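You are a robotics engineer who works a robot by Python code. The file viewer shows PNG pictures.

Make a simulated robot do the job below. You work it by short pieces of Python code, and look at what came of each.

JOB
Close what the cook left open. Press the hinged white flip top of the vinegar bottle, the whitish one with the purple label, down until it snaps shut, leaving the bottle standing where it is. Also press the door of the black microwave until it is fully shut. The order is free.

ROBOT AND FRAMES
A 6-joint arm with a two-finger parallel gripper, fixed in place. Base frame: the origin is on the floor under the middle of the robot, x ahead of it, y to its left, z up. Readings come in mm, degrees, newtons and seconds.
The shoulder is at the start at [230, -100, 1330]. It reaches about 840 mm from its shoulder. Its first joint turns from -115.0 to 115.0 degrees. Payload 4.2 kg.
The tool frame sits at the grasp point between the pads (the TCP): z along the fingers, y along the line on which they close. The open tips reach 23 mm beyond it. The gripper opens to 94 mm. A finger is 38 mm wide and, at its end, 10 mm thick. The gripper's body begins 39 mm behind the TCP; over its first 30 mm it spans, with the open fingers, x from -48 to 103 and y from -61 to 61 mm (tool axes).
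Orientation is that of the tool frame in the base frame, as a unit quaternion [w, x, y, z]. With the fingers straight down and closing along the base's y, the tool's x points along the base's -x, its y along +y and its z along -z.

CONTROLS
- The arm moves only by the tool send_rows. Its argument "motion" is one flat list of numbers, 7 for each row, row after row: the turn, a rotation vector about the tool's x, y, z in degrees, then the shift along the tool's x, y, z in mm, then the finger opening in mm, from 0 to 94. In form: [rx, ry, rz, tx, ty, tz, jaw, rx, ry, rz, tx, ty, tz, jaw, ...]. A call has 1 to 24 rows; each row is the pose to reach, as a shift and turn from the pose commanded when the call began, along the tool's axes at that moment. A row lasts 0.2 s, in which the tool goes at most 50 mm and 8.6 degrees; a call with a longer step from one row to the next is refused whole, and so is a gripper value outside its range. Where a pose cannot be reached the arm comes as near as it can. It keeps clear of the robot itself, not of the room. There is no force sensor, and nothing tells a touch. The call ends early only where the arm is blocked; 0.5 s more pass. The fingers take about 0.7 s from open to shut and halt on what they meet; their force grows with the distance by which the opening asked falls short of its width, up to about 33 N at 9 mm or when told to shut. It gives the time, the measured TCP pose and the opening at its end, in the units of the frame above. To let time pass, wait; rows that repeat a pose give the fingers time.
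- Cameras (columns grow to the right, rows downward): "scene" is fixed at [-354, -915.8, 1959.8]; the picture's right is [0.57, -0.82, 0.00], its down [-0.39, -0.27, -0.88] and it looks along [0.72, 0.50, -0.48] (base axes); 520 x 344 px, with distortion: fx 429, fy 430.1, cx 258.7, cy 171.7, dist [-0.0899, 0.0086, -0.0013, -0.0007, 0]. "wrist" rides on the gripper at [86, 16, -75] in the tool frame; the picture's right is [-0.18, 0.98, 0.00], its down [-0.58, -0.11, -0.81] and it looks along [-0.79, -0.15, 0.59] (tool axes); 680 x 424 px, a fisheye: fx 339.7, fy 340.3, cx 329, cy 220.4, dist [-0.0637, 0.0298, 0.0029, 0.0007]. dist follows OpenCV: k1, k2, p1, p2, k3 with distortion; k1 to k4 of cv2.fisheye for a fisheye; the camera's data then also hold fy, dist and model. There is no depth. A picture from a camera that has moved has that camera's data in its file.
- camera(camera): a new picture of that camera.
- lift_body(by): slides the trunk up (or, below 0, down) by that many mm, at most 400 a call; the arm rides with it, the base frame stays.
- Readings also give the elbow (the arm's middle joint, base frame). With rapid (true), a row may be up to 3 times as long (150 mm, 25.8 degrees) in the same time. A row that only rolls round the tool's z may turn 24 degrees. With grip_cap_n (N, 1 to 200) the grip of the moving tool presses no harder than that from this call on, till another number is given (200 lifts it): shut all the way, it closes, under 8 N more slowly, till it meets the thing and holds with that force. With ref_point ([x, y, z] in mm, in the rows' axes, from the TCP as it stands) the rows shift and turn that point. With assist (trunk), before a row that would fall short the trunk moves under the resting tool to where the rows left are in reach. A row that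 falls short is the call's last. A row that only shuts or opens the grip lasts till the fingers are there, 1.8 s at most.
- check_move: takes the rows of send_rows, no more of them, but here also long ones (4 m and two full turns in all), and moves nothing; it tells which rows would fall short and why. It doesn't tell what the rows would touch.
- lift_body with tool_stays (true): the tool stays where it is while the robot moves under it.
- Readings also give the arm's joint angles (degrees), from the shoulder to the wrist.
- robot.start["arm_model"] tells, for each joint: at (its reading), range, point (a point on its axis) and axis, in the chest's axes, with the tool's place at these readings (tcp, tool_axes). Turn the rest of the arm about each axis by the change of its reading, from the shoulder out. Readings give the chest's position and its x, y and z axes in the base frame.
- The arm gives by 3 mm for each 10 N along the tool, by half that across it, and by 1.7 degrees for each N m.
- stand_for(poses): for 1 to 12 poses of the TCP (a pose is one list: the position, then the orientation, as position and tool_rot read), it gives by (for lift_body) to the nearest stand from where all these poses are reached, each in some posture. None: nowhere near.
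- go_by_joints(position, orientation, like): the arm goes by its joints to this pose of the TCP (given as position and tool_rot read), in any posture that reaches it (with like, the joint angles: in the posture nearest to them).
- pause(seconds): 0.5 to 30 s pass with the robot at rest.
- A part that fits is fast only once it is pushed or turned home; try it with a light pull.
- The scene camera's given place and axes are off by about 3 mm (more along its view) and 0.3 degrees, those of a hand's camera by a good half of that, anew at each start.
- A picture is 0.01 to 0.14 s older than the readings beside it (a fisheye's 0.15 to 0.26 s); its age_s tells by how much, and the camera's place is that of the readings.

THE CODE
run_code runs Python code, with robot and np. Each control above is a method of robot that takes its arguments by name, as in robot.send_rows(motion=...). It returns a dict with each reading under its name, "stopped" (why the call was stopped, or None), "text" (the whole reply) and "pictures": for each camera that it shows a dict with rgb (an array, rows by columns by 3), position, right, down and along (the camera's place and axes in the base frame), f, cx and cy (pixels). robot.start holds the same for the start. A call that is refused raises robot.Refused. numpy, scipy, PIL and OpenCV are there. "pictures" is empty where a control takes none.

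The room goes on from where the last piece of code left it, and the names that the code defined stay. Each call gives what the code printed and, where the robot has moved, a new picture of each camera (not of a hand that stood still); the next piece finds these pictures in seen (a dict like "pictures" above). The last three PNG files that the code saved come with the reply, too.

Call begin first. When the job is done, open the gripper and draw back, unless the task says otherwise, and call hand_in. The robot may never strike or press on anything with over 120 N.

Request:
begin()

```text
The code runs in /workdir/runs/start0.
t: 0.0
position: [202.3, -459.3, 1596.4]
tool_rot: [0.001, 0.0, 1.0, 0.0]
finger_gap: 94.1
joint angles: [94.4, 4.6, 0.0, 73.9, 0.4, 101.5, -94.8]
elbow: [226.6, -165.7, 1677.4]
trunk travel left (down, up): [-925.0, 65.0]
chest position: [230.0, 0.1, 1330.2]
chest axes: [[1.0, -0.0002, 0.0], [0.0002, 1.0, 0.0001], [0.0, -0.0001, 1.0]]
at 0 s; pictures: scene, wrist
```

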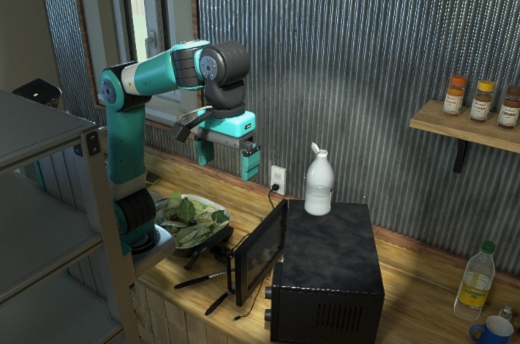

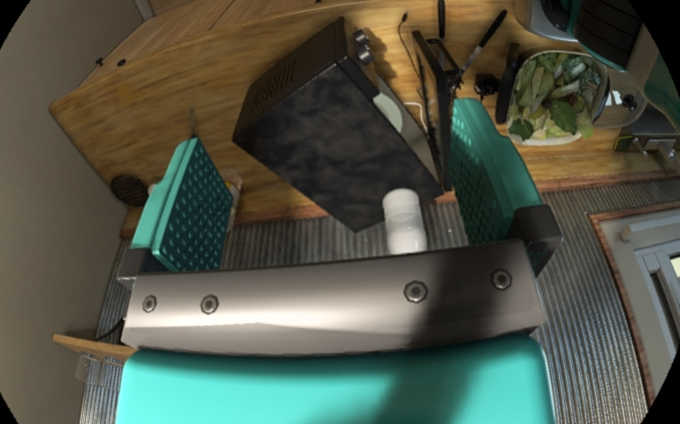

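```python
import cv2, json
from PIL import Image
s=robot.start
for k,v in s.items():
    if k!='pictures': print(k,':',v)
for c,p in s['pictures'].items():
    print(c,{k:v for k,v in p.items() if k!='rgb'})
def up(rgb,name,box=None,sc=3):
    im=Image.fromarray(rgb)
    if box: im=im.crop(box)
    im=im.resize((int(im.width*sc),int(im.height*sc)),Image.LANCZOS); im.save(name)
up(s['pictures']['scene']['rgb'],'a.png',None,3)
up(s['pictures']['scene']['rgb'],'b.png',(200,120,400,344),5)
up(s['pictures']['wrist']['rgb'],'c.png',(200,0,620,280),3.5)
```

```text
stopped : None
text : t: 0.0
position: [202.3, -459.3, 1596.4]
tool_rot: [0.001, 0.0, 1.0, 0.0]
finger_gap: 94.1
joint angles: [94.4, 4.6, 0.0, 73.9, 0.4, 101.5, -94.8]
elbow: [226.6, -165.7, 1677.4]
trunk travel left (down, up): [-925.0, 65.0]
chest position: [230.0, 0.1, 1330.2]
chest axes: [[1.0, -0.0002, 0.0], [0.0002, 1.0, 0.0001], [0.0, -0.0001, 1.0]]
t : 0.0
position : [202.3, -459.3, 1596.4]
tool_rot : [0.001, 0.0, 1.0, 0.0]
finger_gap : 94.1
joint angles : [94.4, 4.6, 0.0, 73.9, 0.4, 101.5, -94.8]
elbow : [226.6, -165.7, 1677.4]
trunk travel left (down, up) : [-925.0, 65.0]
chest position : [230.0, 0.1, 1330.2]
chest axes : [[1.0, -0.0002, 0.0], [0.0002, 1.0, 0.0001], [0.0, -0.0001, 1.0]]
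arm_model : {'at': [94.39, 4.62, 0.0, 73.88, 0.37, 101.5, -94.76], 'range': [[-112.0, 112.0], [-18.0, 155.0], [0.0, 0.0], [2.0, 147.0], [-84.0, 84.0], [-115.0, 115.0], [-172.0, 172.0]], 'point': [[0.0, -99.9, -99.9], [0.0, -99.9, 0.1], [-0.7, -108.3, 104.7], [-5.0, -164.2, 345.8], [-22.0, -385.7, 428.3], [-28.2, -460.0, 443.5], [-28.1, -460.0, 373.5]], 'axis': [[0.0, -0.0001, -1.0], [0.9971, -0.0766, 0.0], [0.0, 0.0, 0.0], [0.9971, -0.0766, 0.0], [-0.0152, -0.1989, -0.9799], [0.9966, -0.0829, 0.0013], [0.0013, -0.0003, -1.0]], 'slides': [False, False, False, False, False, False, False], 'tcp': [-28.0, -460.0, 266.5], 'tool_axes': [[-1.0, -0.0001, -0.0013], [-0.0001, 1.0, -0.0003], [0.0013, -0.0003, -1.0]]}
scene {'position': array([-354. , -915.8, 1959.8]), 'right': array([ 0.5727, -0.8198,  0.    ]), 'down': array([-0.3922, -0.274 , -0.8781]), 'along': array([ 0.7199,  0.5029, -0.4784]), 'f': 429.0, 'cx': 258.7, 'cy': 171.7, 'fy': 430.1, 'dist': array([-0.0899,  0.0086, -0.0013, -0.0007,  0.    ]), 'model': 'radial', 'age_s': 0.122}
wrist {'position': array([ 114.3, -444.8, 1670.5]), 'right': array([1.843e-01, 9.829e-01, 7.000e-04]), 'down': array([ 0.5791, -0.1091,  0.8079]), 'along': array([ 0.7941, -0.1486, -0.5893]), 'f': 339.7, 'cx': 329.0, 'cy': 220.4, 'fy': 340.3, 'dist': array([-0.0637,  0.0298,  0.0029,  0.0007]), 'model': 'fisheye', 'age_s': 0.21}
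at 0 s; pictures: a.png, b.png, c.png
```

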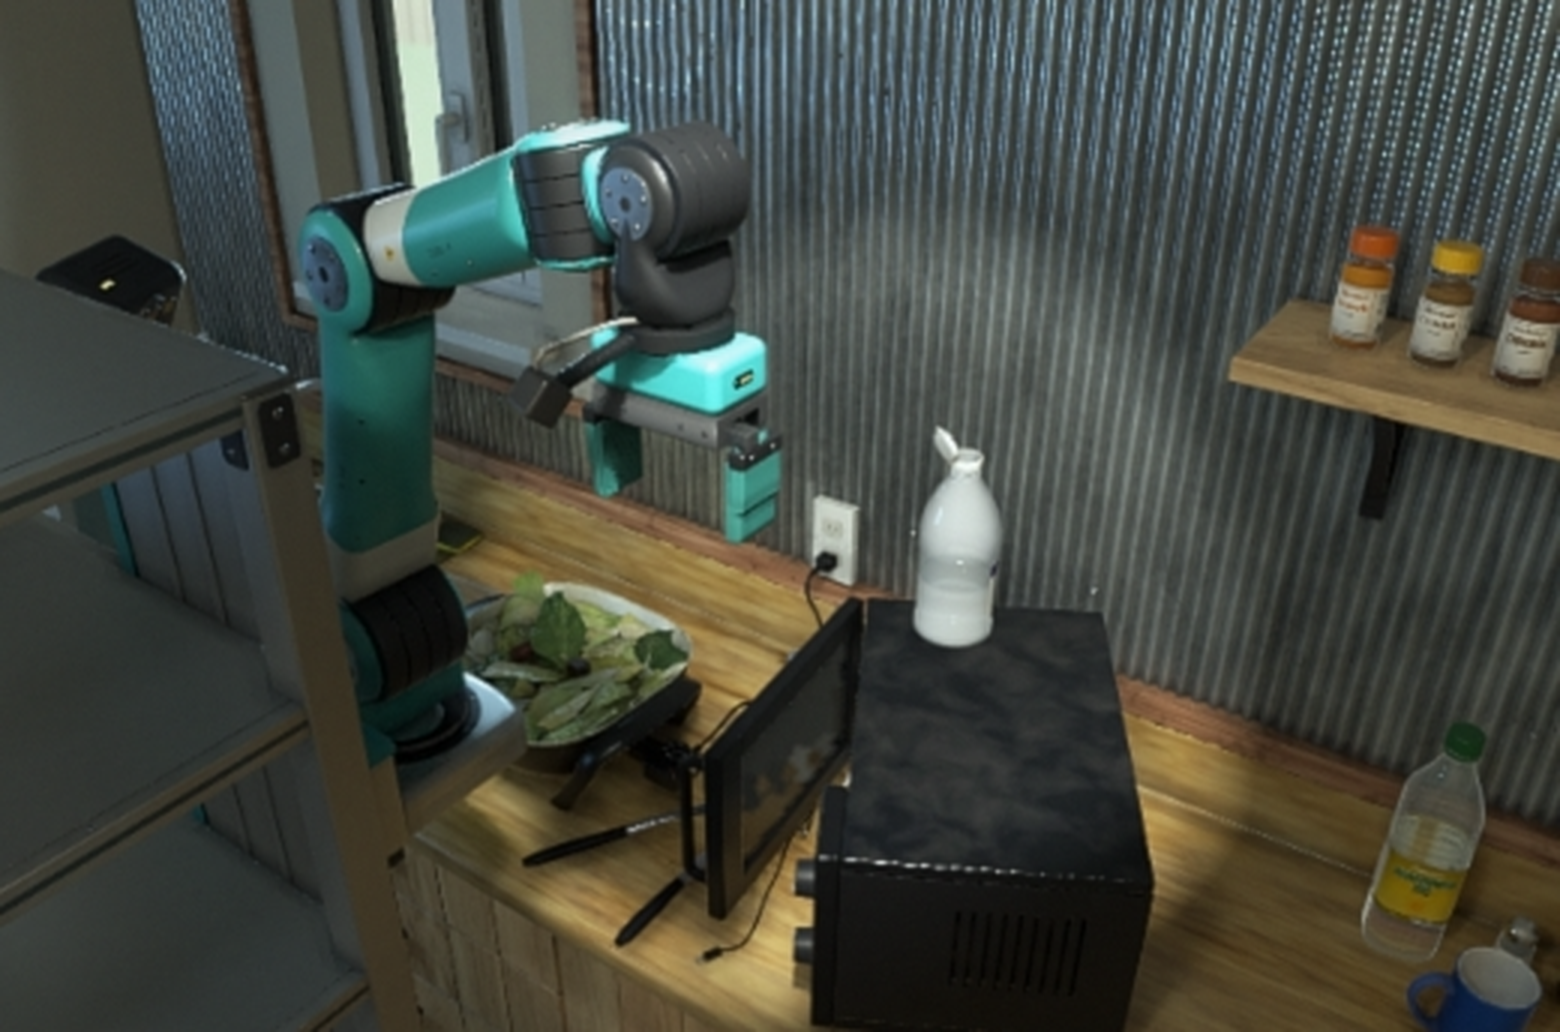

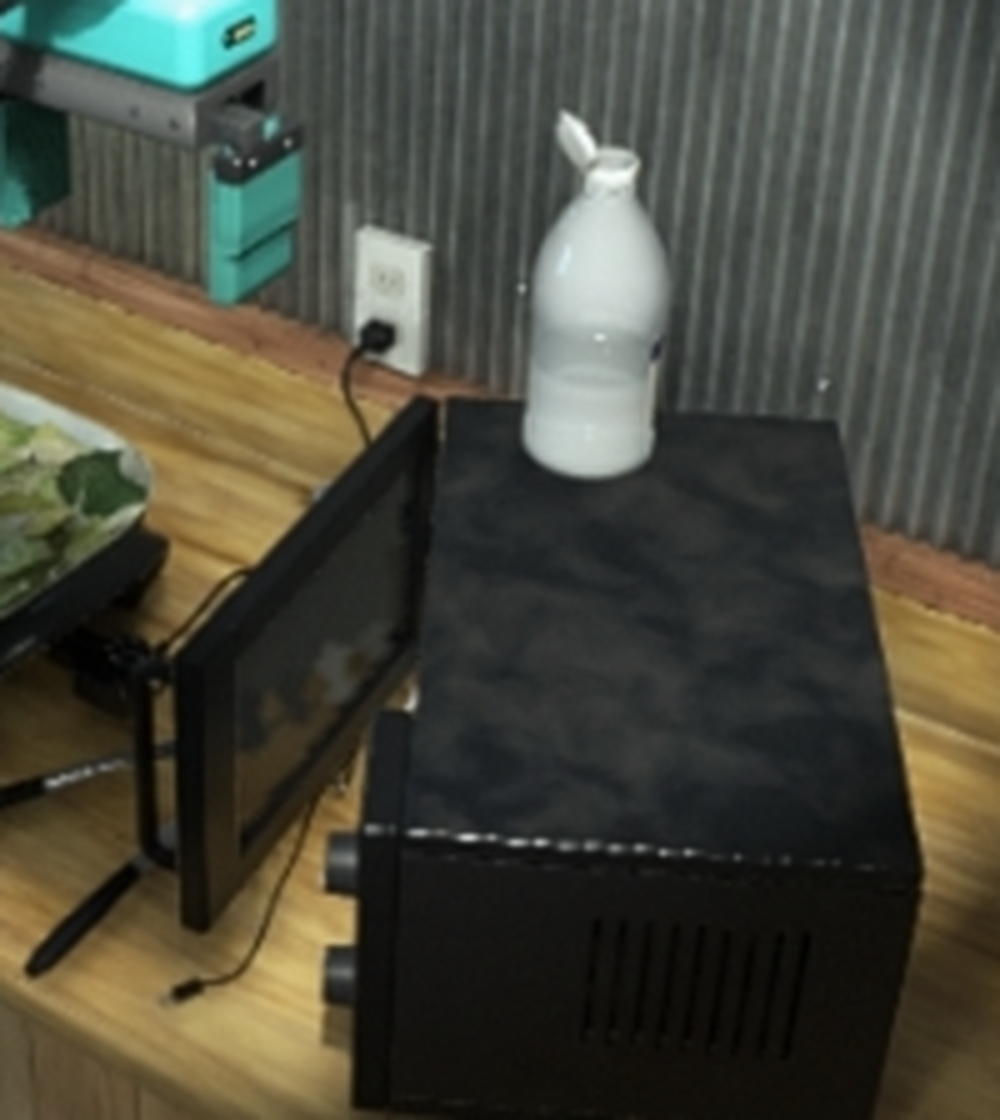

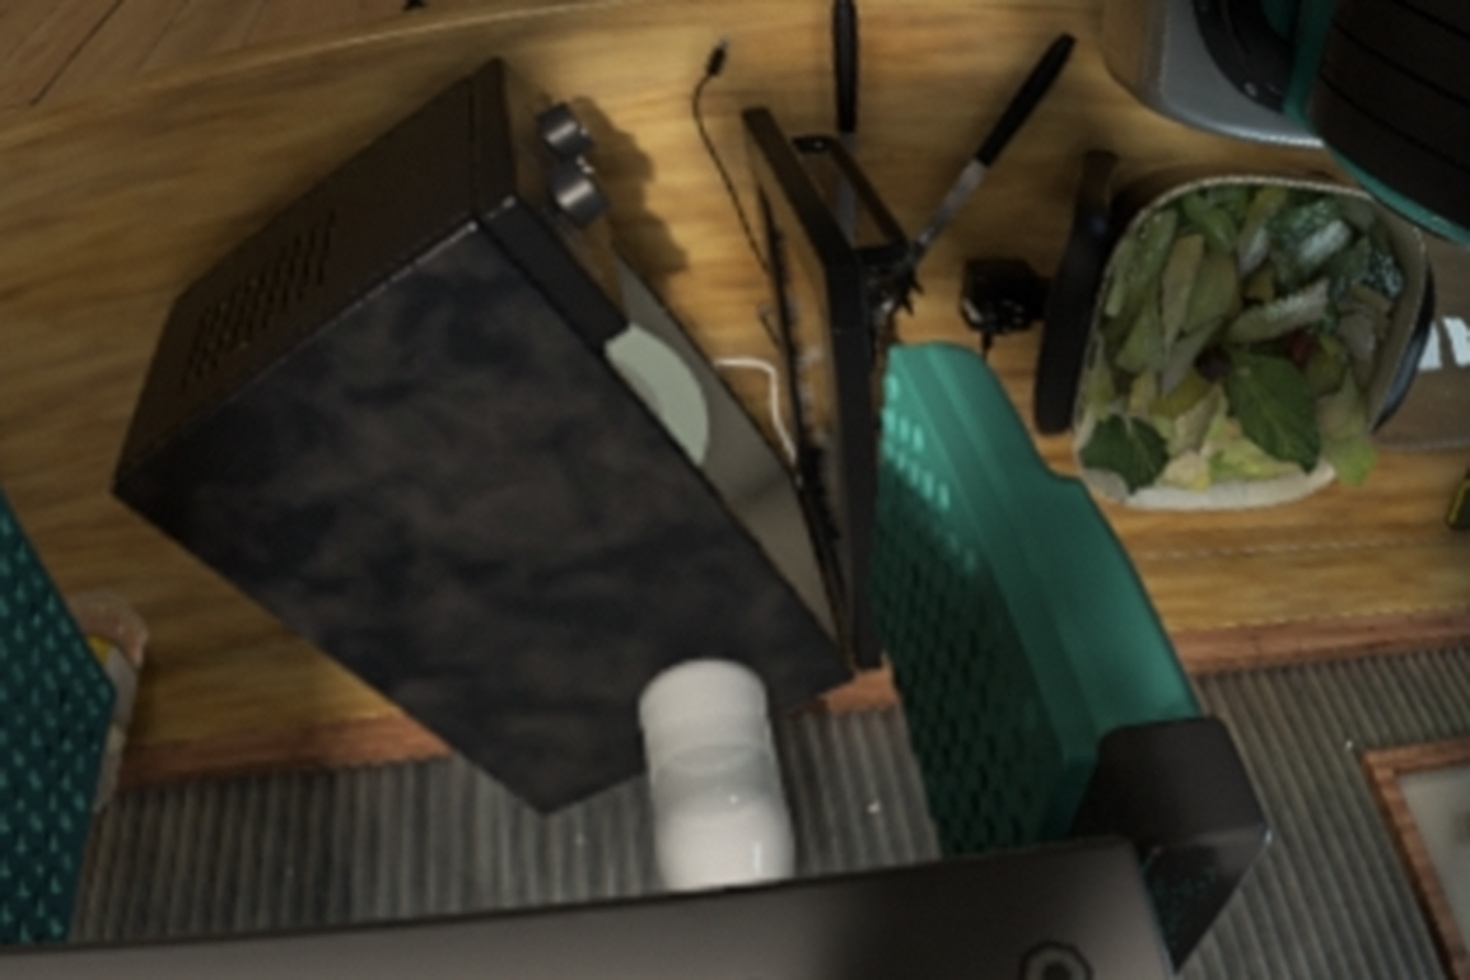

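```python
from scipy.spatial.transform import Rotation as Rot
def ray(p,u,v):
    K=np.array([[p['f'],0,p['cx']],[0,p['fy'],p['cy']],[0,0,1]])
    pt=np.array([[[u,v]]],float)
    if p['model']=='fisheye': n=cv2.fisheye.undistortPoints(pt,K,np.array(p['dist'],float).reshape(4,1))[0,0]
    else: n=cv2.undistortPoints(pt,K,np.array(p['dist'],float))[0,0]
    d=n[0]*np.array(p['right'])+n[1]*np.array(p['down'])+np.array(p['along'])
    return np.array(p['position'],float),d/np.linalg.norm(d)
def proj(p,P):
    P=np.atleast_2d(np.array(P,float))-p['position']
    c=np.stack([P@p['right'],P@p['down'],P@p['along']],1)
    if p['model']=='fisheye':
        r=np.hypot(c[:,0],c[:,1]); th=np.arctan2(r,c[:,2]); k=p['dist']
        td=th*(1+k[0]*th**2+k[1]*th**4+k[2]*th**6+k[3]*th**8)
        return np.stack([p['f']*td*c[:,0]/r+p['cx'],p['fy']*td*c[:,1]/r+p['cy']],1)
    K=np.array([[p['f'],0,p['cx']],[0,p['fy'],p['cy']],[0,0,1]])
    return cv2.projectPoints(c,np.zeros(3),np.zeros(3),K,np.array(p['dist'],float))[0][:,0]
def tri(*rs):
    A=np.zeros((3,3));b=np.zeros(3)
    for o,d in rs:
        M=np.eye(3)-np.outer(d,d);A+=M;b+=M@o
    X=np.linalg.solve(A,b)
    return X,[round(float(np.linalg.norm(np.cross(X-o,d))),1) for o,d in rs]
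def onz(r,z):
    o,d=r; return o+d*(z-o[2])/d[2]
def cr(X,Y,x0,y0,sc): return x0+X/sc-0.5,y0+Y/sc-0.5
S0=s['pictures']['scene'];W0=s['pictures']['wrist']
np.set_printoptions(precision=1,suppress=True)
pairs={'hingebody':((447,400),(853,680)),'backfar':((838,421),(547,813)),'backnear':((922,870),(115,490)),'frontnear':((408,835),(475,225)),'doorfree':((190,660),(845,255)),'doorhinge':((425,398),(868,665)),'doorfreebot':((195,925),(757,112)),'panel':((362,828),(515,200)),'panelin':((382,712),(630,326)),'usb':((185,990),(716,60)),'knife1':((35,968),(845,-10)),'bottlebase':((590,440),(703,705))}
for k,(a,b) in pairs.items():
    print(k,*tri(ray(S0,*cr(*a,200,120,5)),ray(W0,*cr(*b,200,0,3.5))))
```

```text
hingebody [ 727.1 -287.8 1174. ] [1.3, 1.3]
backfar [ 874.1 -513.2 1157.6] [2.4, 2.4]
backnear [ 501.1 -716.8 1154.1] [0.5, 0.5]
frontnear [ 374.1 -481.9 1155.5] [2.3, 2.3]
doorfree [ 410.4 -305.7 1165. ] [1.2, 1.2]
doorhinge [ 707.6 -280.6 1181.1] [0.7, 0.7]
doorfreebot [ 418.1 -301.4  944.8] [2.7, 2.7]
panel [ 362.  -460.8 1158.4] [2.4, 2.4]
panelin [ 447.8 -415.6 1154.4] [0.2, 0.2]
usb [ 381.4 -322.6  932.4] [4.0, 4.0]
knife1 [ 335.2 -237.2  937.8] [1.6, 1.6]
bottlebase [ 739.8 -391.4 1172.4] [0.4, 0.4]
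at 0 s; pictures: none, as the robot has not moved
```

```python
def onvert(r,xy):
    o,d=r; t=((np.array(xy)-o[:2])@d[:2])/(d[:2]@d[:2]); return o+t*d
for k,a in {'necktop':(613,160),'lidtip':(563,113),'hinge':(590,168),'base':(590,445)}.items():
    r=ray(S0,*cr(*a,200,120,5)); print(k,onvert(r,(740,-391)),onz(r,1160))
for a in [(900,535),(1000,575),(440,395),(100,265)]:
    print('wall',onz(ray(S0,*cr(*a,200,120,5)),945))
for a in [(130,780),(420,755),(830,700),(1200,655),(1450,630)]:
    print('wallW',onz(ray(W0,*cr(*a,200,0,3.5)),945))
for a in [(0,108),(300,38),(520,5)]:
    print('edgeW',onz(ray(W0,*cr(*a,200,0,3.5)),925))
import inspect
print([m for m in dir(robot) if not m.startswith('_')])
```

```text
necktop [ 740.3 -391.6 1378.8] [1152.3 -194.2 1160. ]
lidtip [ 725.4 -362.4 1408.6] [1212.3 -112.8 1160. ]
hinge [ 734.2 -379.2 1372.2] [1127.2 -185.4 1160. ]
base [ 740.1 -391.3 1167.7] [ 750.8 -386.2 1160. ]
wall [1073.9 -513.4  945. ]
wall [1067.5 -599.3  945. ]
wall [1042.9  -96.   945. ]
wall [1055.6  304.7  945. ]
wallW [1039.8 -971.6  945. ]
wallW [1055.  -655.1  945. ]
wallW [1040.3 -237.2  945. ]
wallW [1029.8  193.2  945. ]
wallW [1028.3  585.5  945. ]
edgeW [ 317.4 -792.7  925. ]
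edgeW [ 328.6 -583.   925. ]
edgeW [ 333.1 -443.3  925. ]
['Refused', 'start']
at 0 s; pictures: none, as the robot has not moved
```

```python
def q2R(q): return Rot.from_quat([q[1],q[2],q[3],q[0]]).as_matrix()
def R2q(R):
    q=Rot.from_matrix(R).as_quat(); return [float(q[3]),float(q[0]),float(q[1]),float(q[2])]
st={'p':np.array(s['position'],float),'R':q2R(s['tool_rot']),'jaw':94.0,'last':s}
def mkrows(wps,step=30,astep=6):
    # wps: list of (p,R,jaw); returns absolute poses
    out=[];p,R,j=st['p'],st['R'],st['jaw']
    for (p2,R2,j2) in wps:
        p2=p if p2 is None else np.array(p2,float); R2=R if R2 is None else R2; j2=j if j2 is None else j2
        rv=Rot.from_matrix(R.T@R2).as_rotvec()
        n=max(1,int(np.ceil(np.linalg.norm(p2-p)/step)),int(np.ceil(np.degrees(np.linalg.norm(rv))/astep)))
        for i in range(1,n+1):
            out.append((p+(p2-p)*i/n,R@Rot.from_rotvec(rv*i/n).as_matrix(),j2))
        p,R,j=p2,R2,j2
    return out
def rel(poses):
    m=[]
    for p,R,j in poses:
        m+=list(np.degrees(Rot.from_matrix(st['R'].T@R).as_rotvec()))+list(st['R'].T@(p-st['p']))+[j]
    return [float(x) for x in m]
def run(poses,verbose=True,**kw):
    r=None
    for i in range(0,len(poses),24):
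        ch=poses[i:i+24]
        r=robot.send_rows(motion=rel(ch),**kw)
        st['last']=r
        pm=np.array(r['position']);Rm=q2R(r['tool_rot'])
        st['jaw']=ch[-1][2]
        if r['stopped']:
            print('STOPPED',r['text']); st['p'],st['R']=pm,Rm; return r
        st['p'],st['R']=ch[-1][0],ch[-1][1]
    if verbose:
        print('t',r['t'],'pos',pm,'err',pm-st['p'],'rot err',np.degrees(Rot.from_matrix(Rm@st['R'].T).as_rotvec()),'gap',r['finger_gap'],'J',r['joint angles'],'elbow',r['elbow'])
    return r
def go(p=None,R=None,jaw=None,step=30,astep=6,**kw): return run(mkrows([(p,R,jaw)],step,astep),**kw)
def chk(wps):
    poses=mkrows(wps,1e4,90)
    r=robot.check_move(motion=rel(poses)); print(r['text']); return r
def RZ(a): return Rot.from_euler('z',a,degrees=True).as_matrix()
def RY(a): return Rot.from_euler('y',a,degrees=True).as_matrix()
def RX(a): return Rot.from_euler('x',a,degrees=True).as_matrix()
D=np.diag([-1.,1,-1])
def snap(c='wrist'): return robot.camera(camera=c)['pictures'][c]
chk([((400,-430,1580),D,94),((640,-391,1490),D,94)])
```

```text
every row is in reach
at 0 s; pictures: scene, wrist
```

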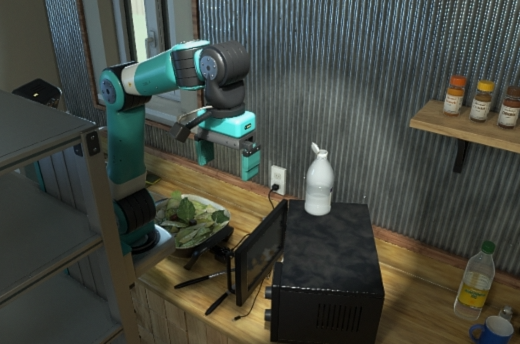

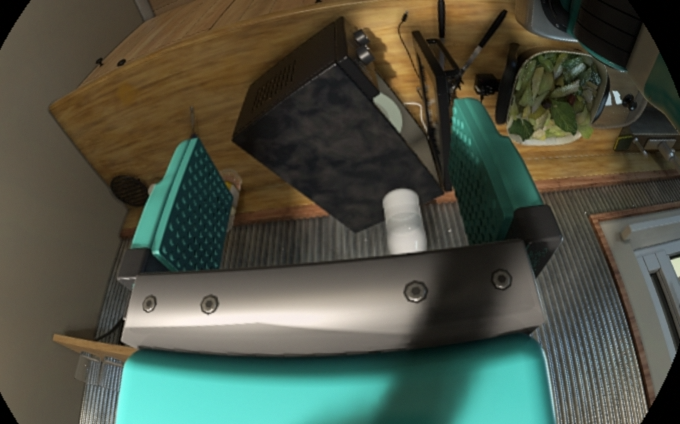

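```python
views={}
go((420,-400,1560),D); views['v1']=snap()
go((660,-391,1490),D); views['v2']=snap()
Image.fromarray(views['v1']['rgb']).resize((1360,848),Image.LANCZOS).save('a.png')
Image.fromarray(views['v2']['rgb']).resize((1360,848),Image.LANCZOS).save('b.png')
```

```text
t 2.1 pos [ 418.9 -401.2 1561. ] err [-1.1 -1.2  1. ] rot err [0. 0. 0.] gap 94.1 J [57.8, 1.9, 0.0, 83.9, 0.3, 94.3, -58.0] elbow [257.2, -143.3, 1678.8]
t 4.4 pos [ 660.3 -392.3 1491.1] err [ 0.3 -1.3  1.1] rot err [0. 0. 0.] gap 94.1 J [34.1, 31.3, 0.0, 54.9, 0.1, 93.8, -34.2] elbow [409.4, -218.7, 1609.1]
at 4 s; pictures: scene, wrist, a.png, b.png
```

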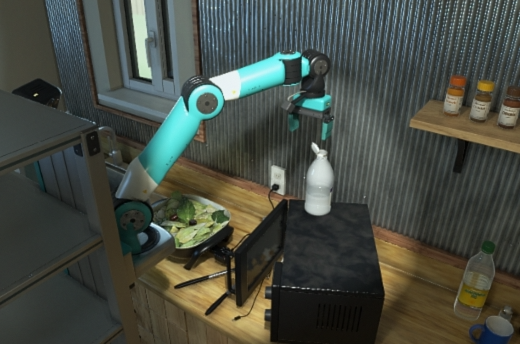

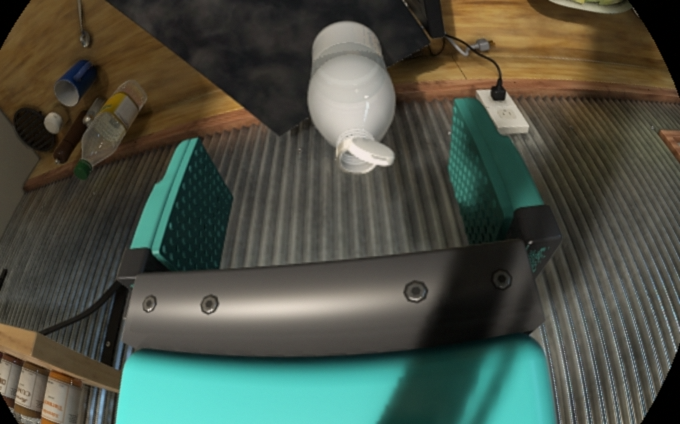

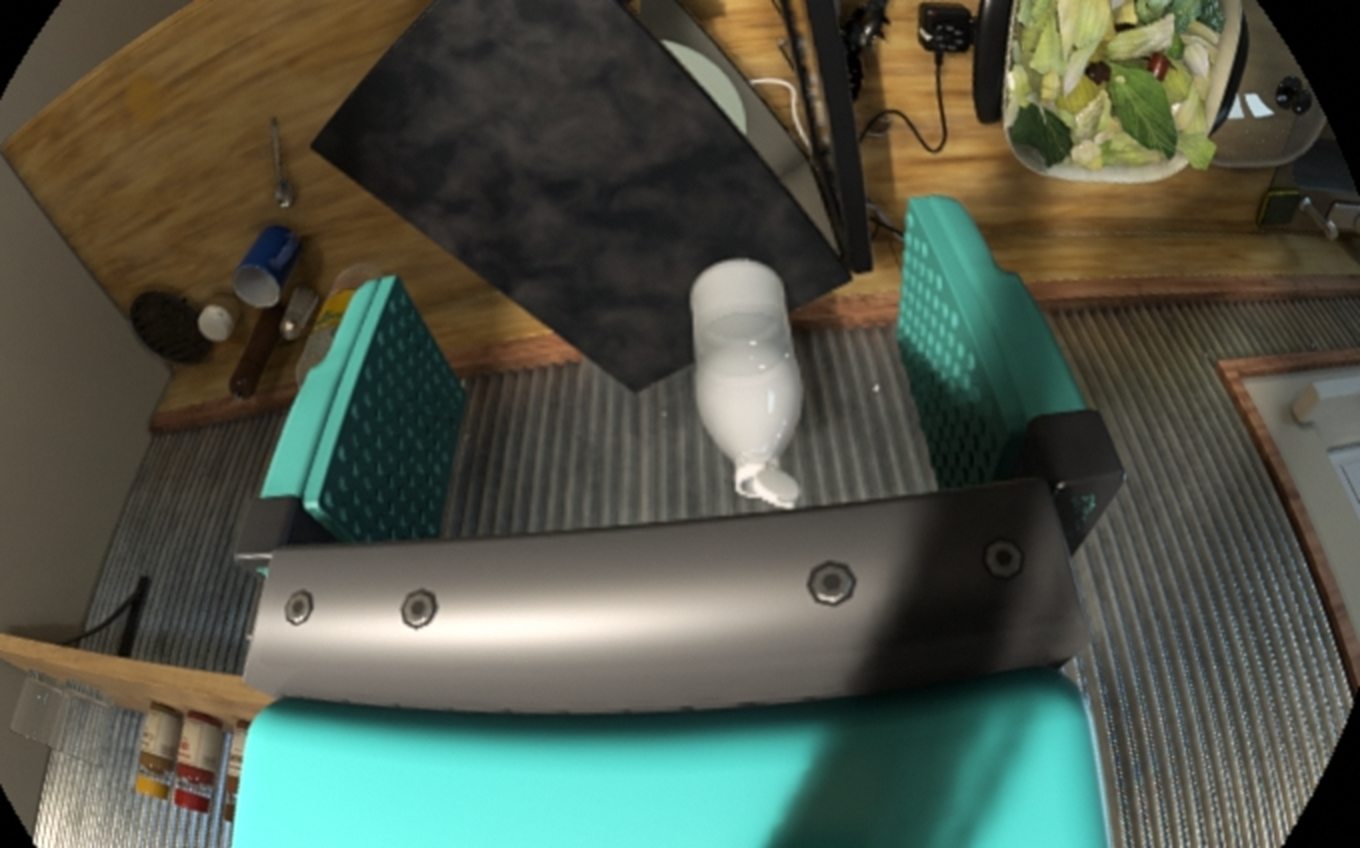

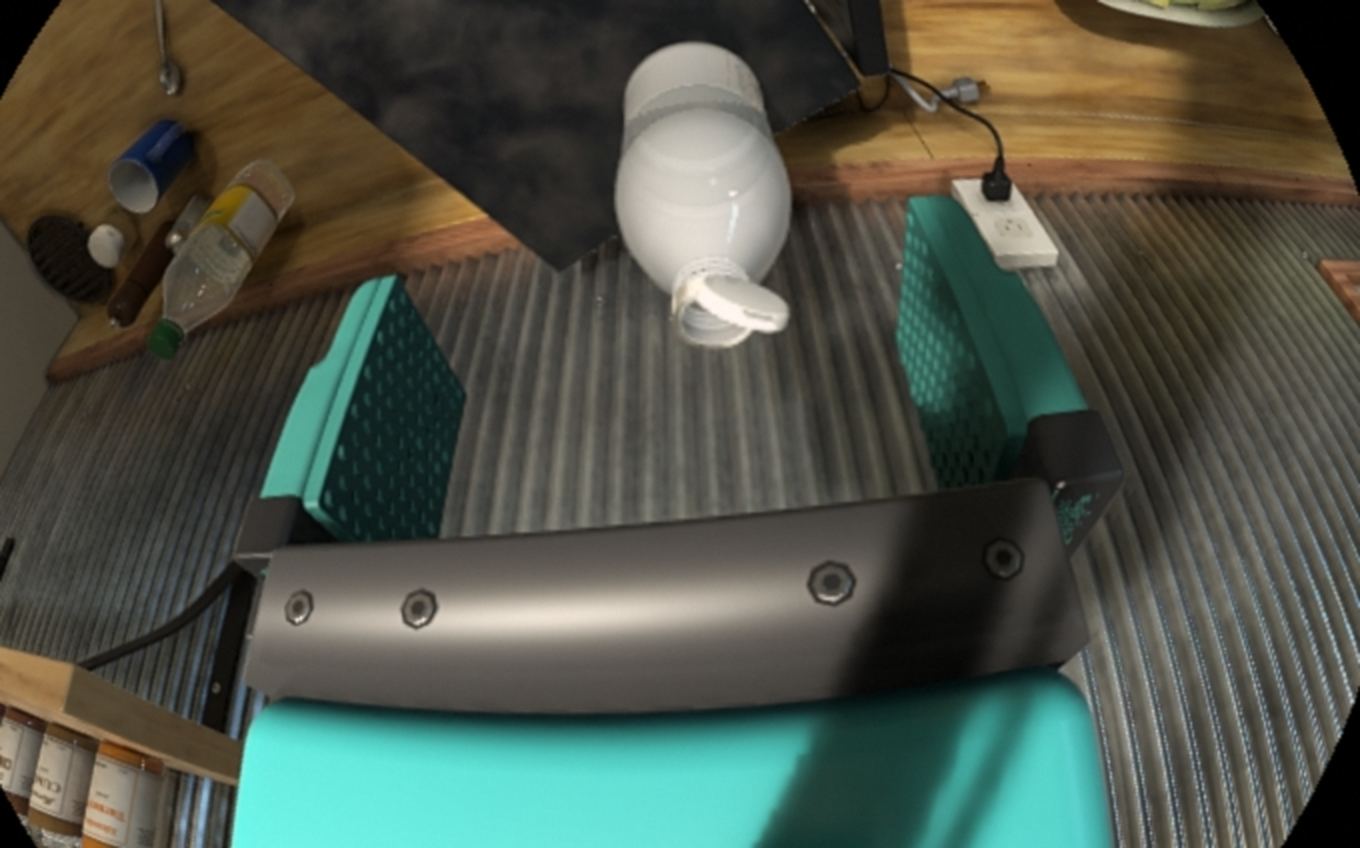

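```python
C0=np.array([738,-390,1380.])
def crop(p,P,half=50,sc=8):
    u,v=proj(p,P)[0]; x0,y0=int(round(u))-half,int(round(v))-half
    im=Image.fromarray(p['rgb']).crop((x0,y0,x0+2*half,y0+2*half)).resize((2*half*sc,2*half*sc),Image.BICUBIC)
    return im,x0,y0
def sheet(ims,name,cols=2):
    w,h=ims[0].size; rows=(len(ims)+cols-1)//cols
    o=Image.new('RGB',(w*cols,h*rows))
    for i,im in enumerate(ims): o.paste(im,((i%cols)*w,(i//cols)*h))
    o.save(name)
def vp(yaw,back,z): 
    return np.array([C0[0],C0[1],z])-RZ(yaw)@np.array([back,0,0]),RZ(yaw)@D,94
chk([vp(0,0,1470),vp(45,40,1465),vp(90,20,1470),vp(0,20,1480),vp(-50,20,1470)])
```

```text
would fall short: row 1, 3, 4 (row 1: the arm would meet the robot's body; short by 4.0 mm and 0.0 degrees; another posture of the arm reaches the last pose; with assist the robot looks for a place from which the rows are in reach)
at 4 s; pictures: scene, wrist
```

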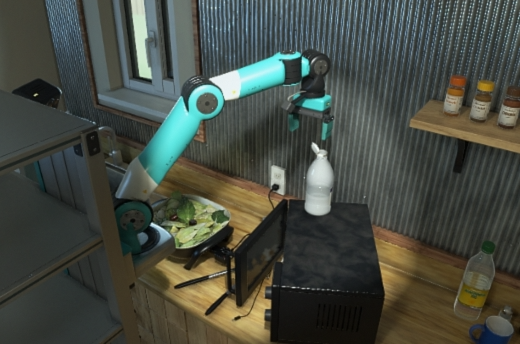

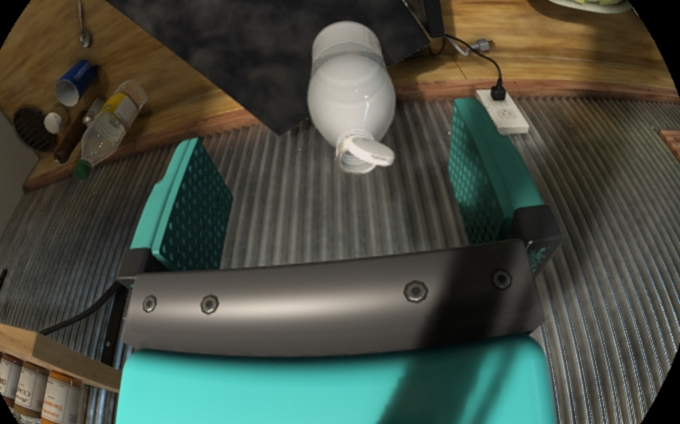

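```python
r=robot.lift_body(by=60); print(r['text'])
st['p']=st['p']+np.array([0,0,60.])
chk([vp(0,0,1470),vp(45,40,1465),vp(90,20,1470),vp(0,20,1480),vp(-50,20,1470)])
```

```text
t: 5.7
position: [659.1, -391.6, 1548.2]
tool_rot: [0.0, 0.0, 1.0, 0.0]
finger_gap: 94.1
joint angles: [34.2, 31.2, 0.0, 55.4, -0.1, 93.4, -34.1]
elbow: [406.6, -222.8, 1670.8]
trunk travel left (down, up): [-985.0, 5.0]
chest position: [230.0, 1.0, 1390.3]
chest axes: [[1.0, 0.0, -0.0001], [0.0, 1.0, 0.0001], [0.0001, -0.0001, 1.0]]
every row is in reach
at 6 s; pictures: scene, wrist
```

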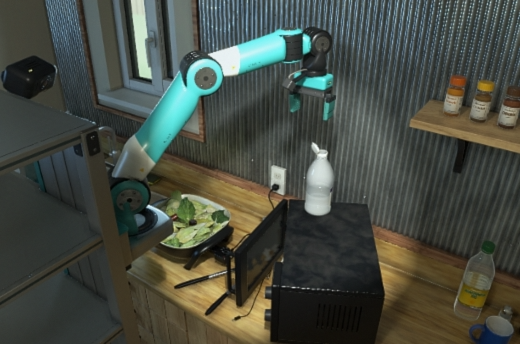

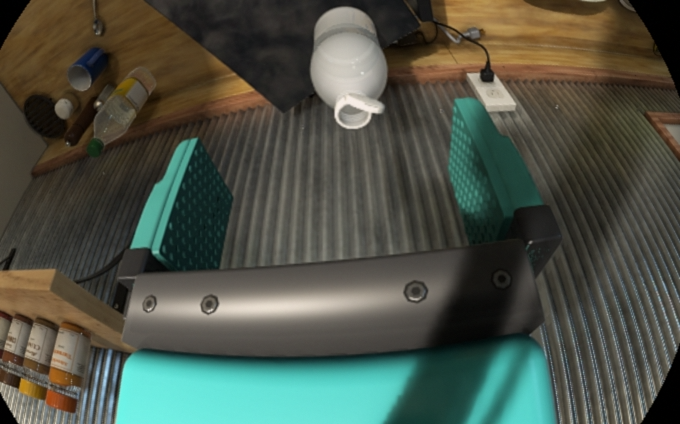

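```python
ims=[]
for nm,a in [('a',(0,0,1475)),('b',(50,40,1465)),('c',(95,20,1470))]:
    go(*vp(*a)); robot.pause(seconds=0.5); views[nm]=snap()
    im,x0,y0=crop(views[nm],C0+[-5,8,8],60,6); ims.append(im); print(nm,x0,y0)
sheet(ims,'a.png')
```

```text
t 6.9 pos [ 736.  -390.2 1474.4] err [-2.  -0.2 -0.6] rot err [0. 0. 0.] gap 94.1 J [29.6, 45.5, 0.0, 43.4, 1.6, 91.1, -31.2] elbow [469.8, -237.1, 1609.2]
a 285 4
t 9.6 pos [ 712.4 -421.1 1464.7] err [ 0.1 -0.5 -0.3] rot err [ 0.2 -0.1  0.2] gap 94.1 J [37.2, 46.1, 0.0, 44.1, -27.7, 89.9, -59.6] elbow [450.9, -268.1, 1606.0]
b 299 82
t 12.1 pos [ 739.7 -410.3 1470.9] err [-0.  -0.4  0.9] rot err [-0.2  0.1  0.3] gap 94.1 J [31.7, 49.7, 0.0, 36.2, -3.6, 94.2, -123.3] elbow [477.2, -251.6, 1590.3]
c 287 59
at 13 s; pictures: scene, wrist, a.png
```

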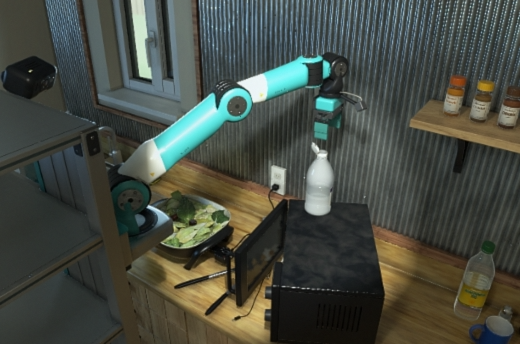

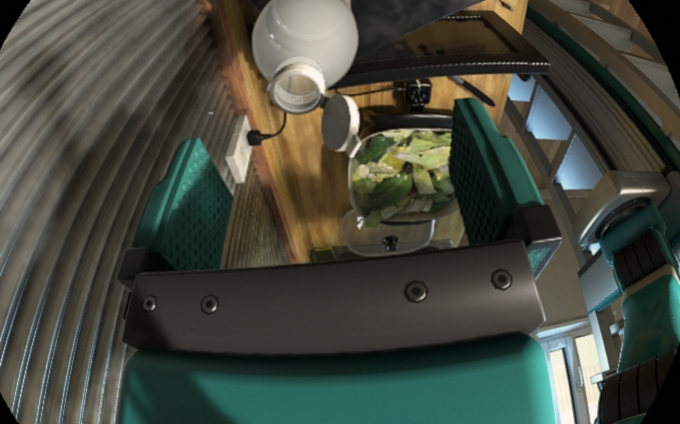

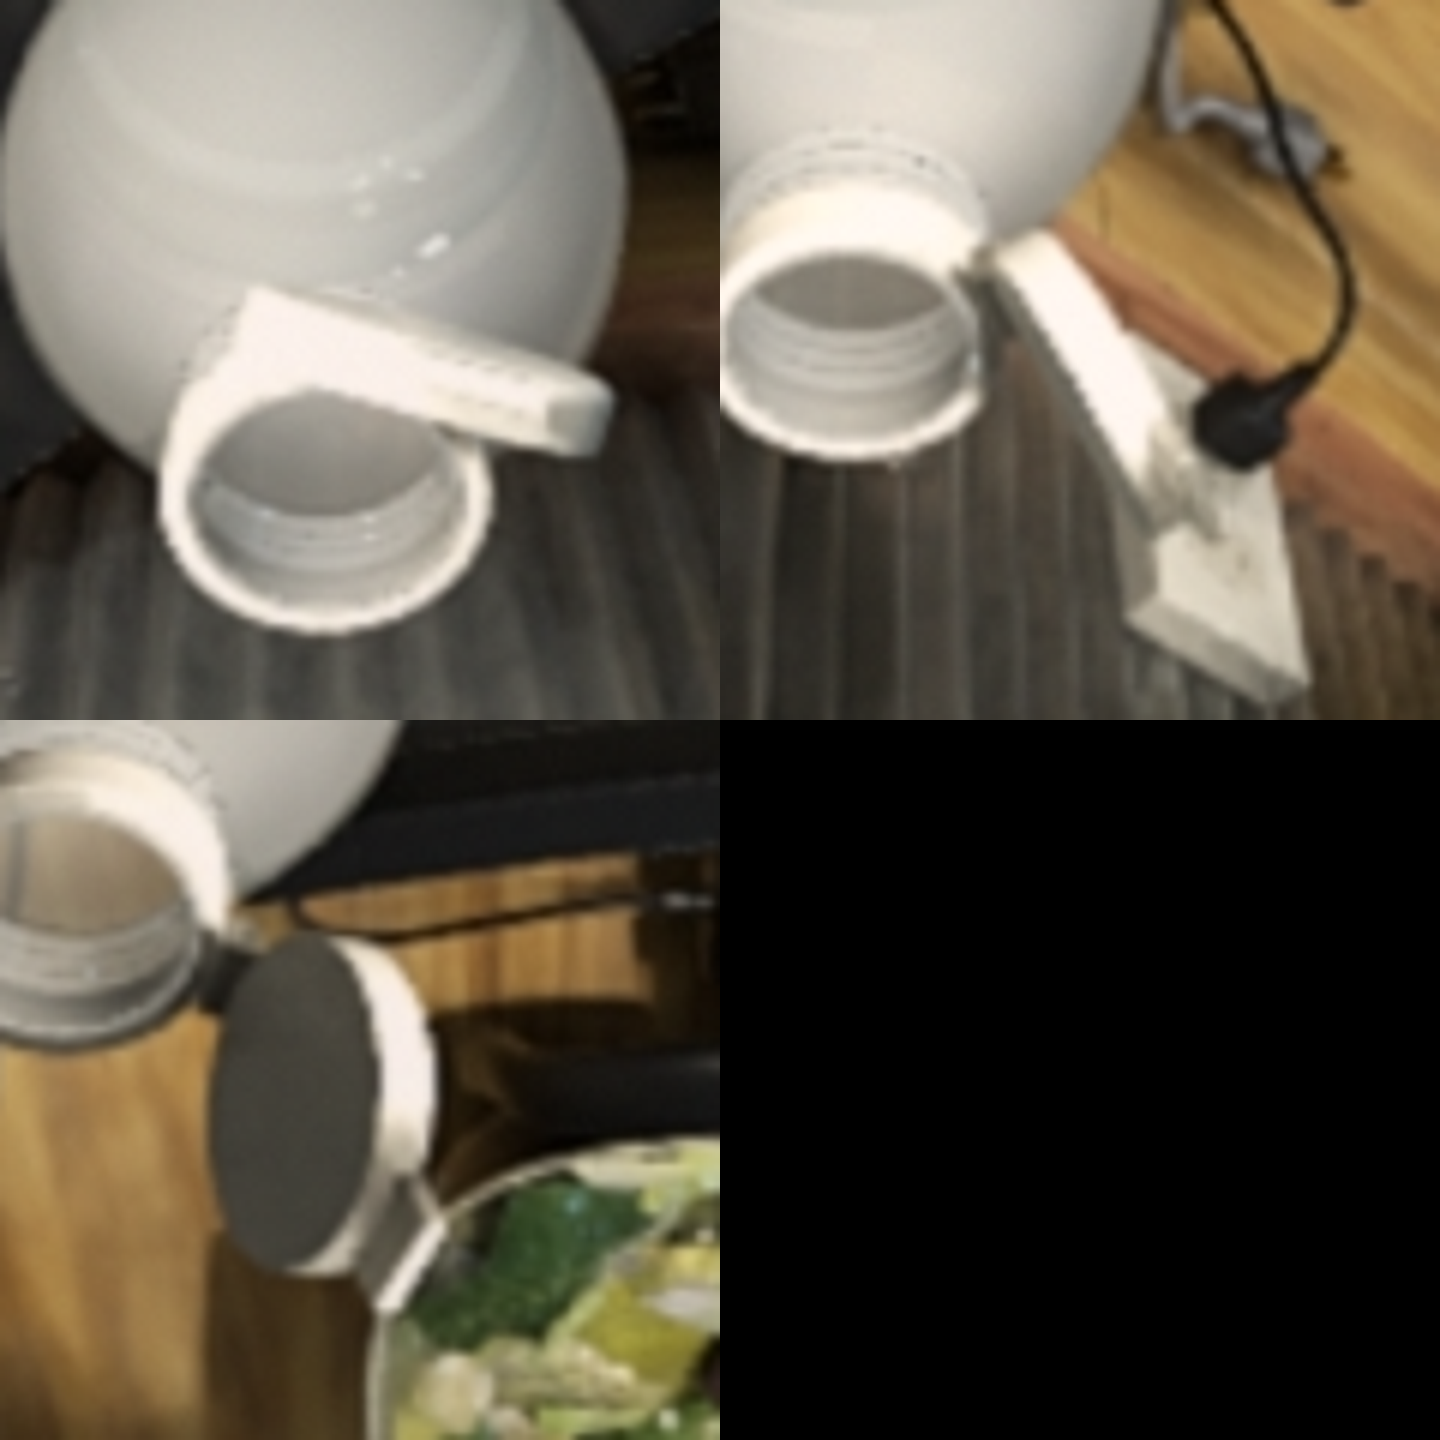

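```python
def cropxy(p,x0,y0,w,h,sc,name=None,gain=1):
    a=np.clip(p['rgb'].astype(float)*gain,0,255).astype(np.uint8)
    im=Image.fromarray(a).crop((x0,y0,x0+w,y0+h)).resize((int(w*sc),int(h*sc)),Image.BICUBIC)
    if name: im.save(name)
    return im
cropxy(views['a'],290,30,120,100,10,'a.png');cropxy(views['b'],280,90,120,100,10,'b.png');cropxy(views['c'],255,55,120,110,10,'c.png')
for k in 'abc': print(views[k]['position'])
```

```text
[ 649.5 -374.7 1550.3]
[ 644.1 -478.1 1539.3]
[ 732.  -498.2 1545.2]
at 13 s; pictures: a.png, b.png, c.png
```

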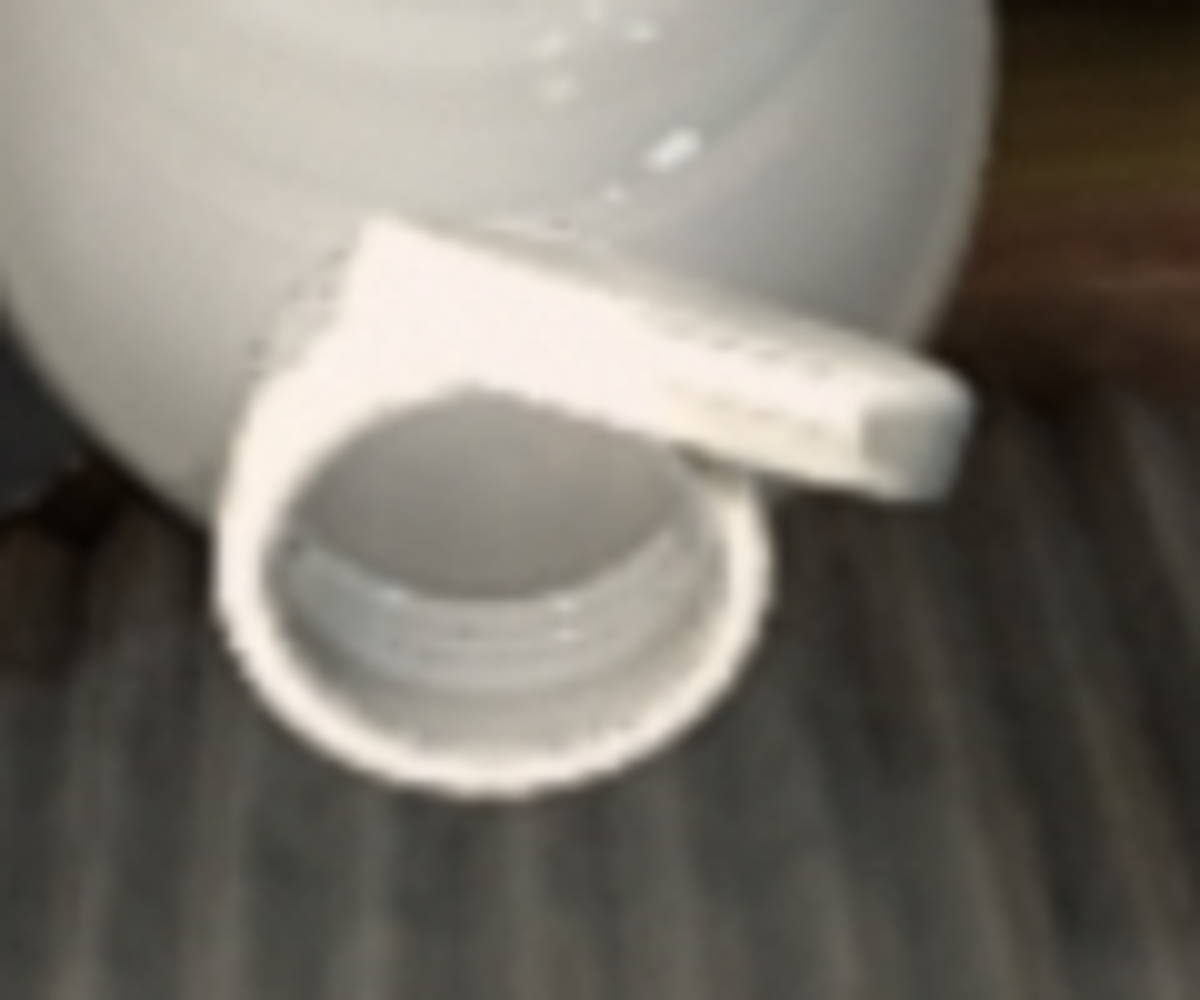

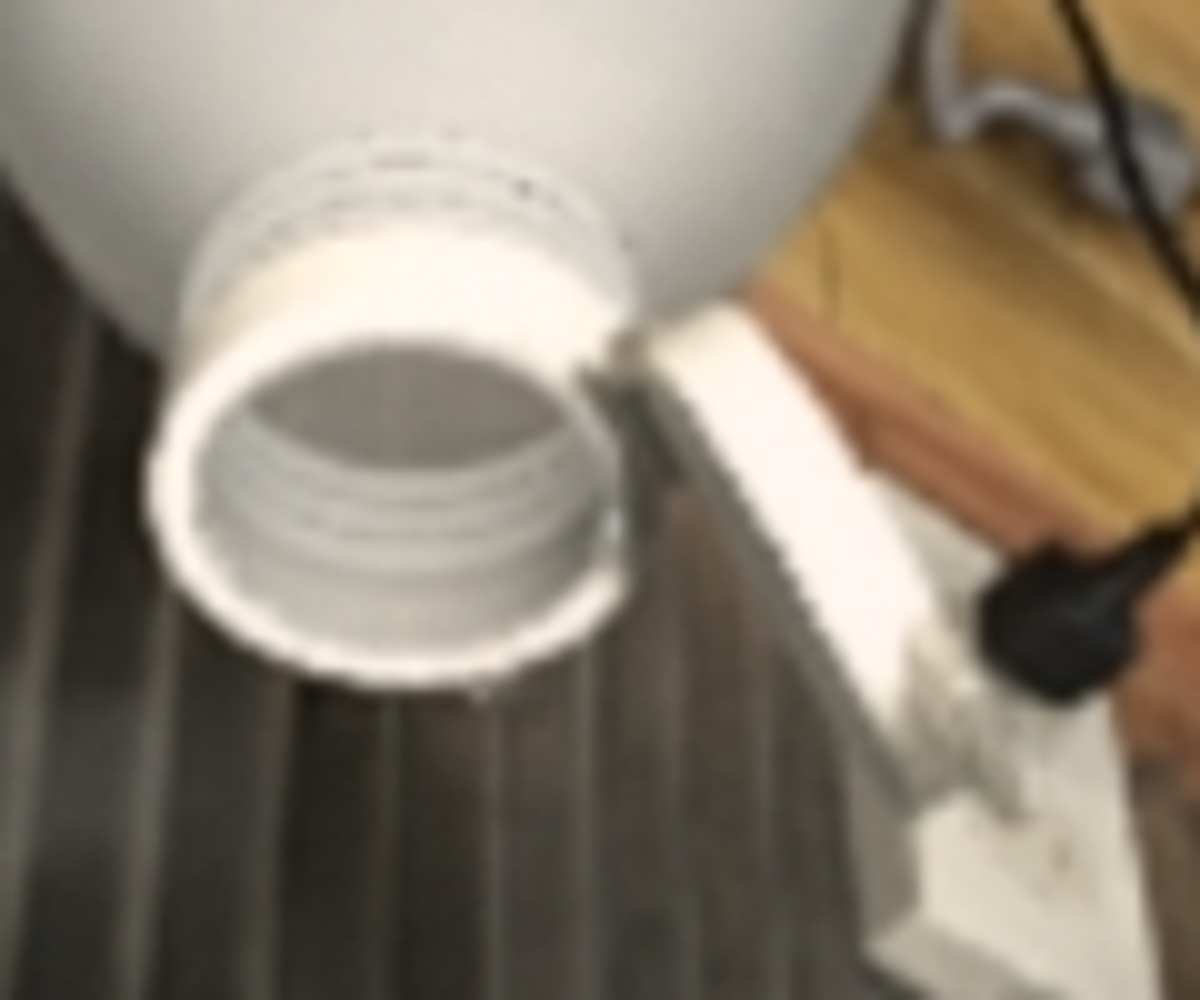

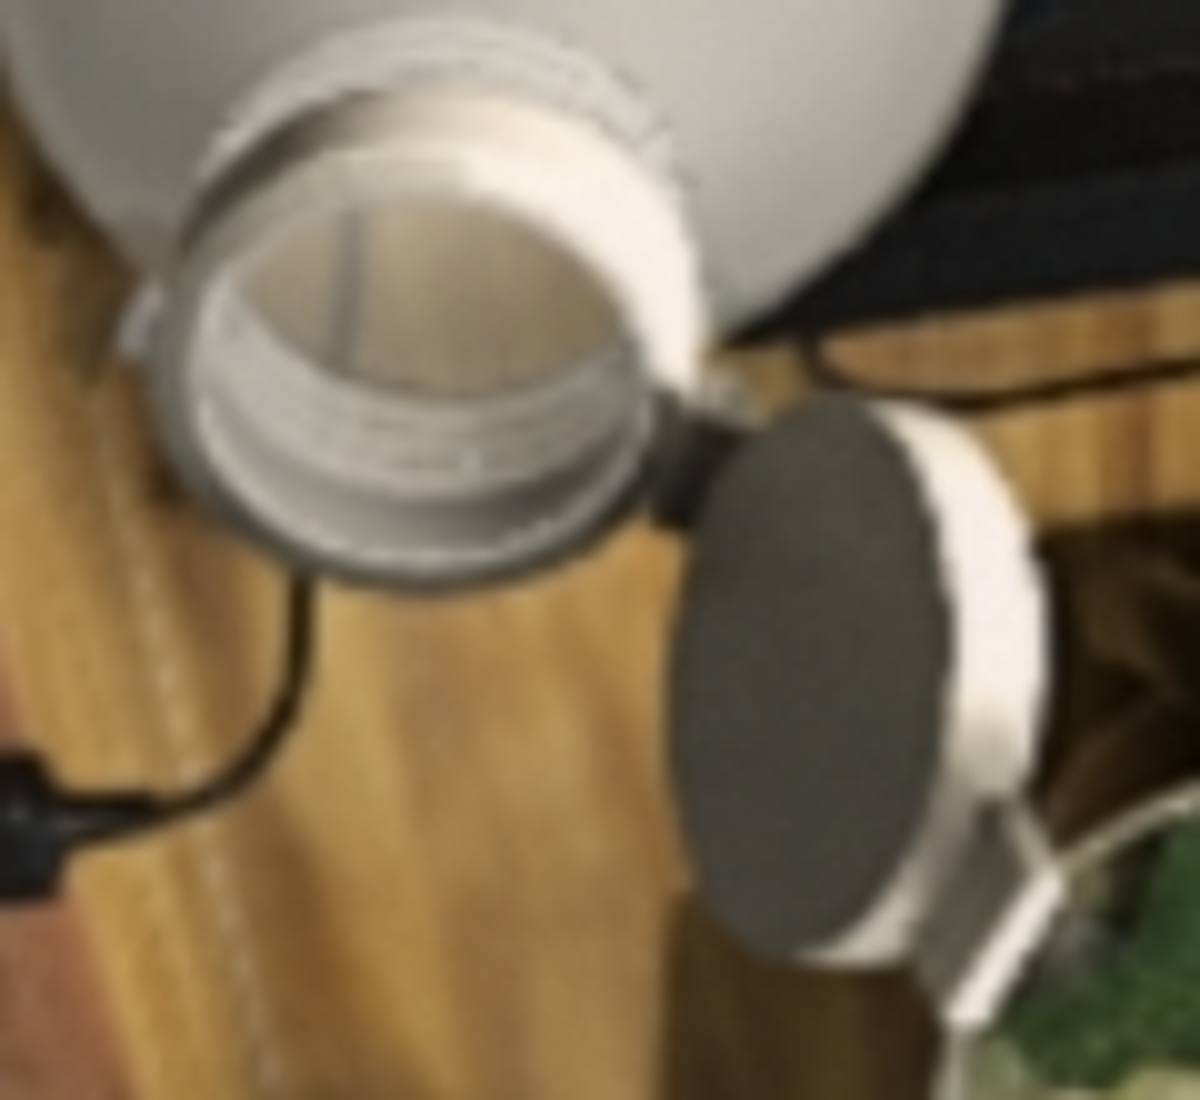

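```python
from scipy.optimize import least_squares
offs={'a':(290,30),'b':(280,90),'c':(255,55)}
def px(k,pts): return np.array([cr(x,y,*offs[k],10) for x,y in pts])
outer={'a':[(218,570),(240,665),(330,755),(490,802),(650,755),(750,650),(773,560)],'b':[(146,490),(170,575),(280,660),(420,690),(560,650),(625,590)],'c':[(155,380),(200,505),(300,570),(430,597),(570,555),(640,490),(400,150)]}
inner={'a':[(265,570),(330,440),(730,570),(490,765)],'b':[(192,490),(260,385),(400,342),(530,370),(610,470)],'c':[(420,195),(550,245),(630,340),(290,228)]}
def f(x):
    res=[]
    for dct,rr in ((outer,x[3]),(inner,x[4])):
        for k in dct:
            for u,v in px(k,dct[k]):
                P=onz(ray(views[k],u,v),x[2]); res.append(np.hypot(*(P[:2]-x[:2]))-rr)
    return res
o=least_squares(f,[745,-395,1378,15,13]); print(o.x,np.round(o.fun,1)); ring=o.x
tt=np.linspace(0,2*np.pi,720)
def lidframe(phi,th):
    e=np.array([np.cos(np.radians(phi)),np.sin(np.radians(phi)),0]) # centre -> hinge
    a=np.array([-e[1],e[0],0]); z=np.array([0,0,1.])
    t=np.radians(th); l=-e*np.cos(t)+z*np.sin(t); n=e*np.sin(t)+z*np.cos(t)
    return e,a,l,n
def lidc(x,top):
    phi,th,hr,hz,r2,tk=x[:6]
    e,a,l,n=lidframe(phi,th); H=ring[:3]+e*hr+[0,0,hz]
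    c=H+l*hr+n*(tk*top-hz)
    return c+r2*(np.outer(np.cos(tt),l)+np.outer(np.sin(tt),a))
und={'c':[(830,395),(920,450),(955,620),(935,790),(880,895),(800,955),(720,910),(670,740),(690,560),(750,440)],'b':[(655,358),(720,440),(800,580),(880,730),(910,810),(770,610),(690,480)],'a':[(500,388),(680,450),(800,485)]}
top={'c':[(940,412),(1010,500),(1050,640),(1035,780)],'b':[(735,305),(790,370),(870,480),(925,590)],'a':[(385,215),(600,250),(800,320),(930,360)]}
def g(x):
    res=[]
    for dct,tp in ((und,0),(top,1)):
        for k in dct:
            c=proj(views[k],lidc(x,tp))
            for p in px(k,dct[k]): res.append(np.min(np.linalg.norm(c-p,axis=1)))
    return res
o=least_squares(g,[140,120,18,0,15,6],diff_step=1e-3,x_scale=[5,5,1,1,1,1]); print(o.x,np.round(o.fun,1)); lid=o.x
print('tab',tri(ray(views['c'],*px('c',[(1060,880)])[0]),ray(views['a'],*px('a',[(668,385)])[0])),tri(ray(views['c'],*px('c',[(960,1025)])[0]),ray(views['a'],*px('a',[(860,410)])[0])))
def draw(p,curves,x0,y0,w,h,sc,gain=1):
    im=np.array(cropxy(p,x0,y0,w,h,sc,gain=gain))
    for cv_,col in curves:
        q=(proj(p,cv_)-[x0,y0]+0.5)*sc
        cv2.polylines(im,[q.astype(np.int32)],False,col,1,cv2.LINE_AA)
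    return Image.fromarray(im)
ringc=ring[:3]+ring[3]*np.stack([np.cos(tt),np.sin(tt),0*tt],1)
cur=[(ringc,(255,0,0)),(lidc(lid,0),(0,255,0)),(lidc(lid,1),(0,0,255))]
sheet([draw(views[k],cur,*offs[k],120,110,6) for k in 'abc']+[draw(S0,cur,300,135,40,36,18)],'a.png')
```

```text
[ 762.3 -389.1 1364.6   17.    14. ] [ 0.9  0.5 -0.1 -0.2 -0.7 -0.3  0.4  0.   0.  -0.2  0.4  0.5  0.3 -0.1
  0.5  0.1  0.1 -0.7 -1.2 -0.2  0.9  1.6  0.6 -0.3 -0.1 -0.3 -0.1  0.5
  0.4 -0.4 -1.4 -1.  -0.2]
[151.8 109.3  19.1   0.2  16.9   6.1] [0.1 0.  0.6 0.1 0.2 0.6 0.2 0.1 0.2 0.3 0.2 0.4 0.2 0.4 0.5 0.5 0.3 0.1
 0.1 0.1 0.3 1.7 0.3 0.2 0.6 0.4 0.5 0.1 0.7 0.6 0.1 1.2]
tab (array([ 727.1, -376.5, 1403.8]), [0.8, 0.8]) (array([ 731.9, -366.7, 1402.9]), [0.8, 0.8])
at 13 s; pictures: a.png
```

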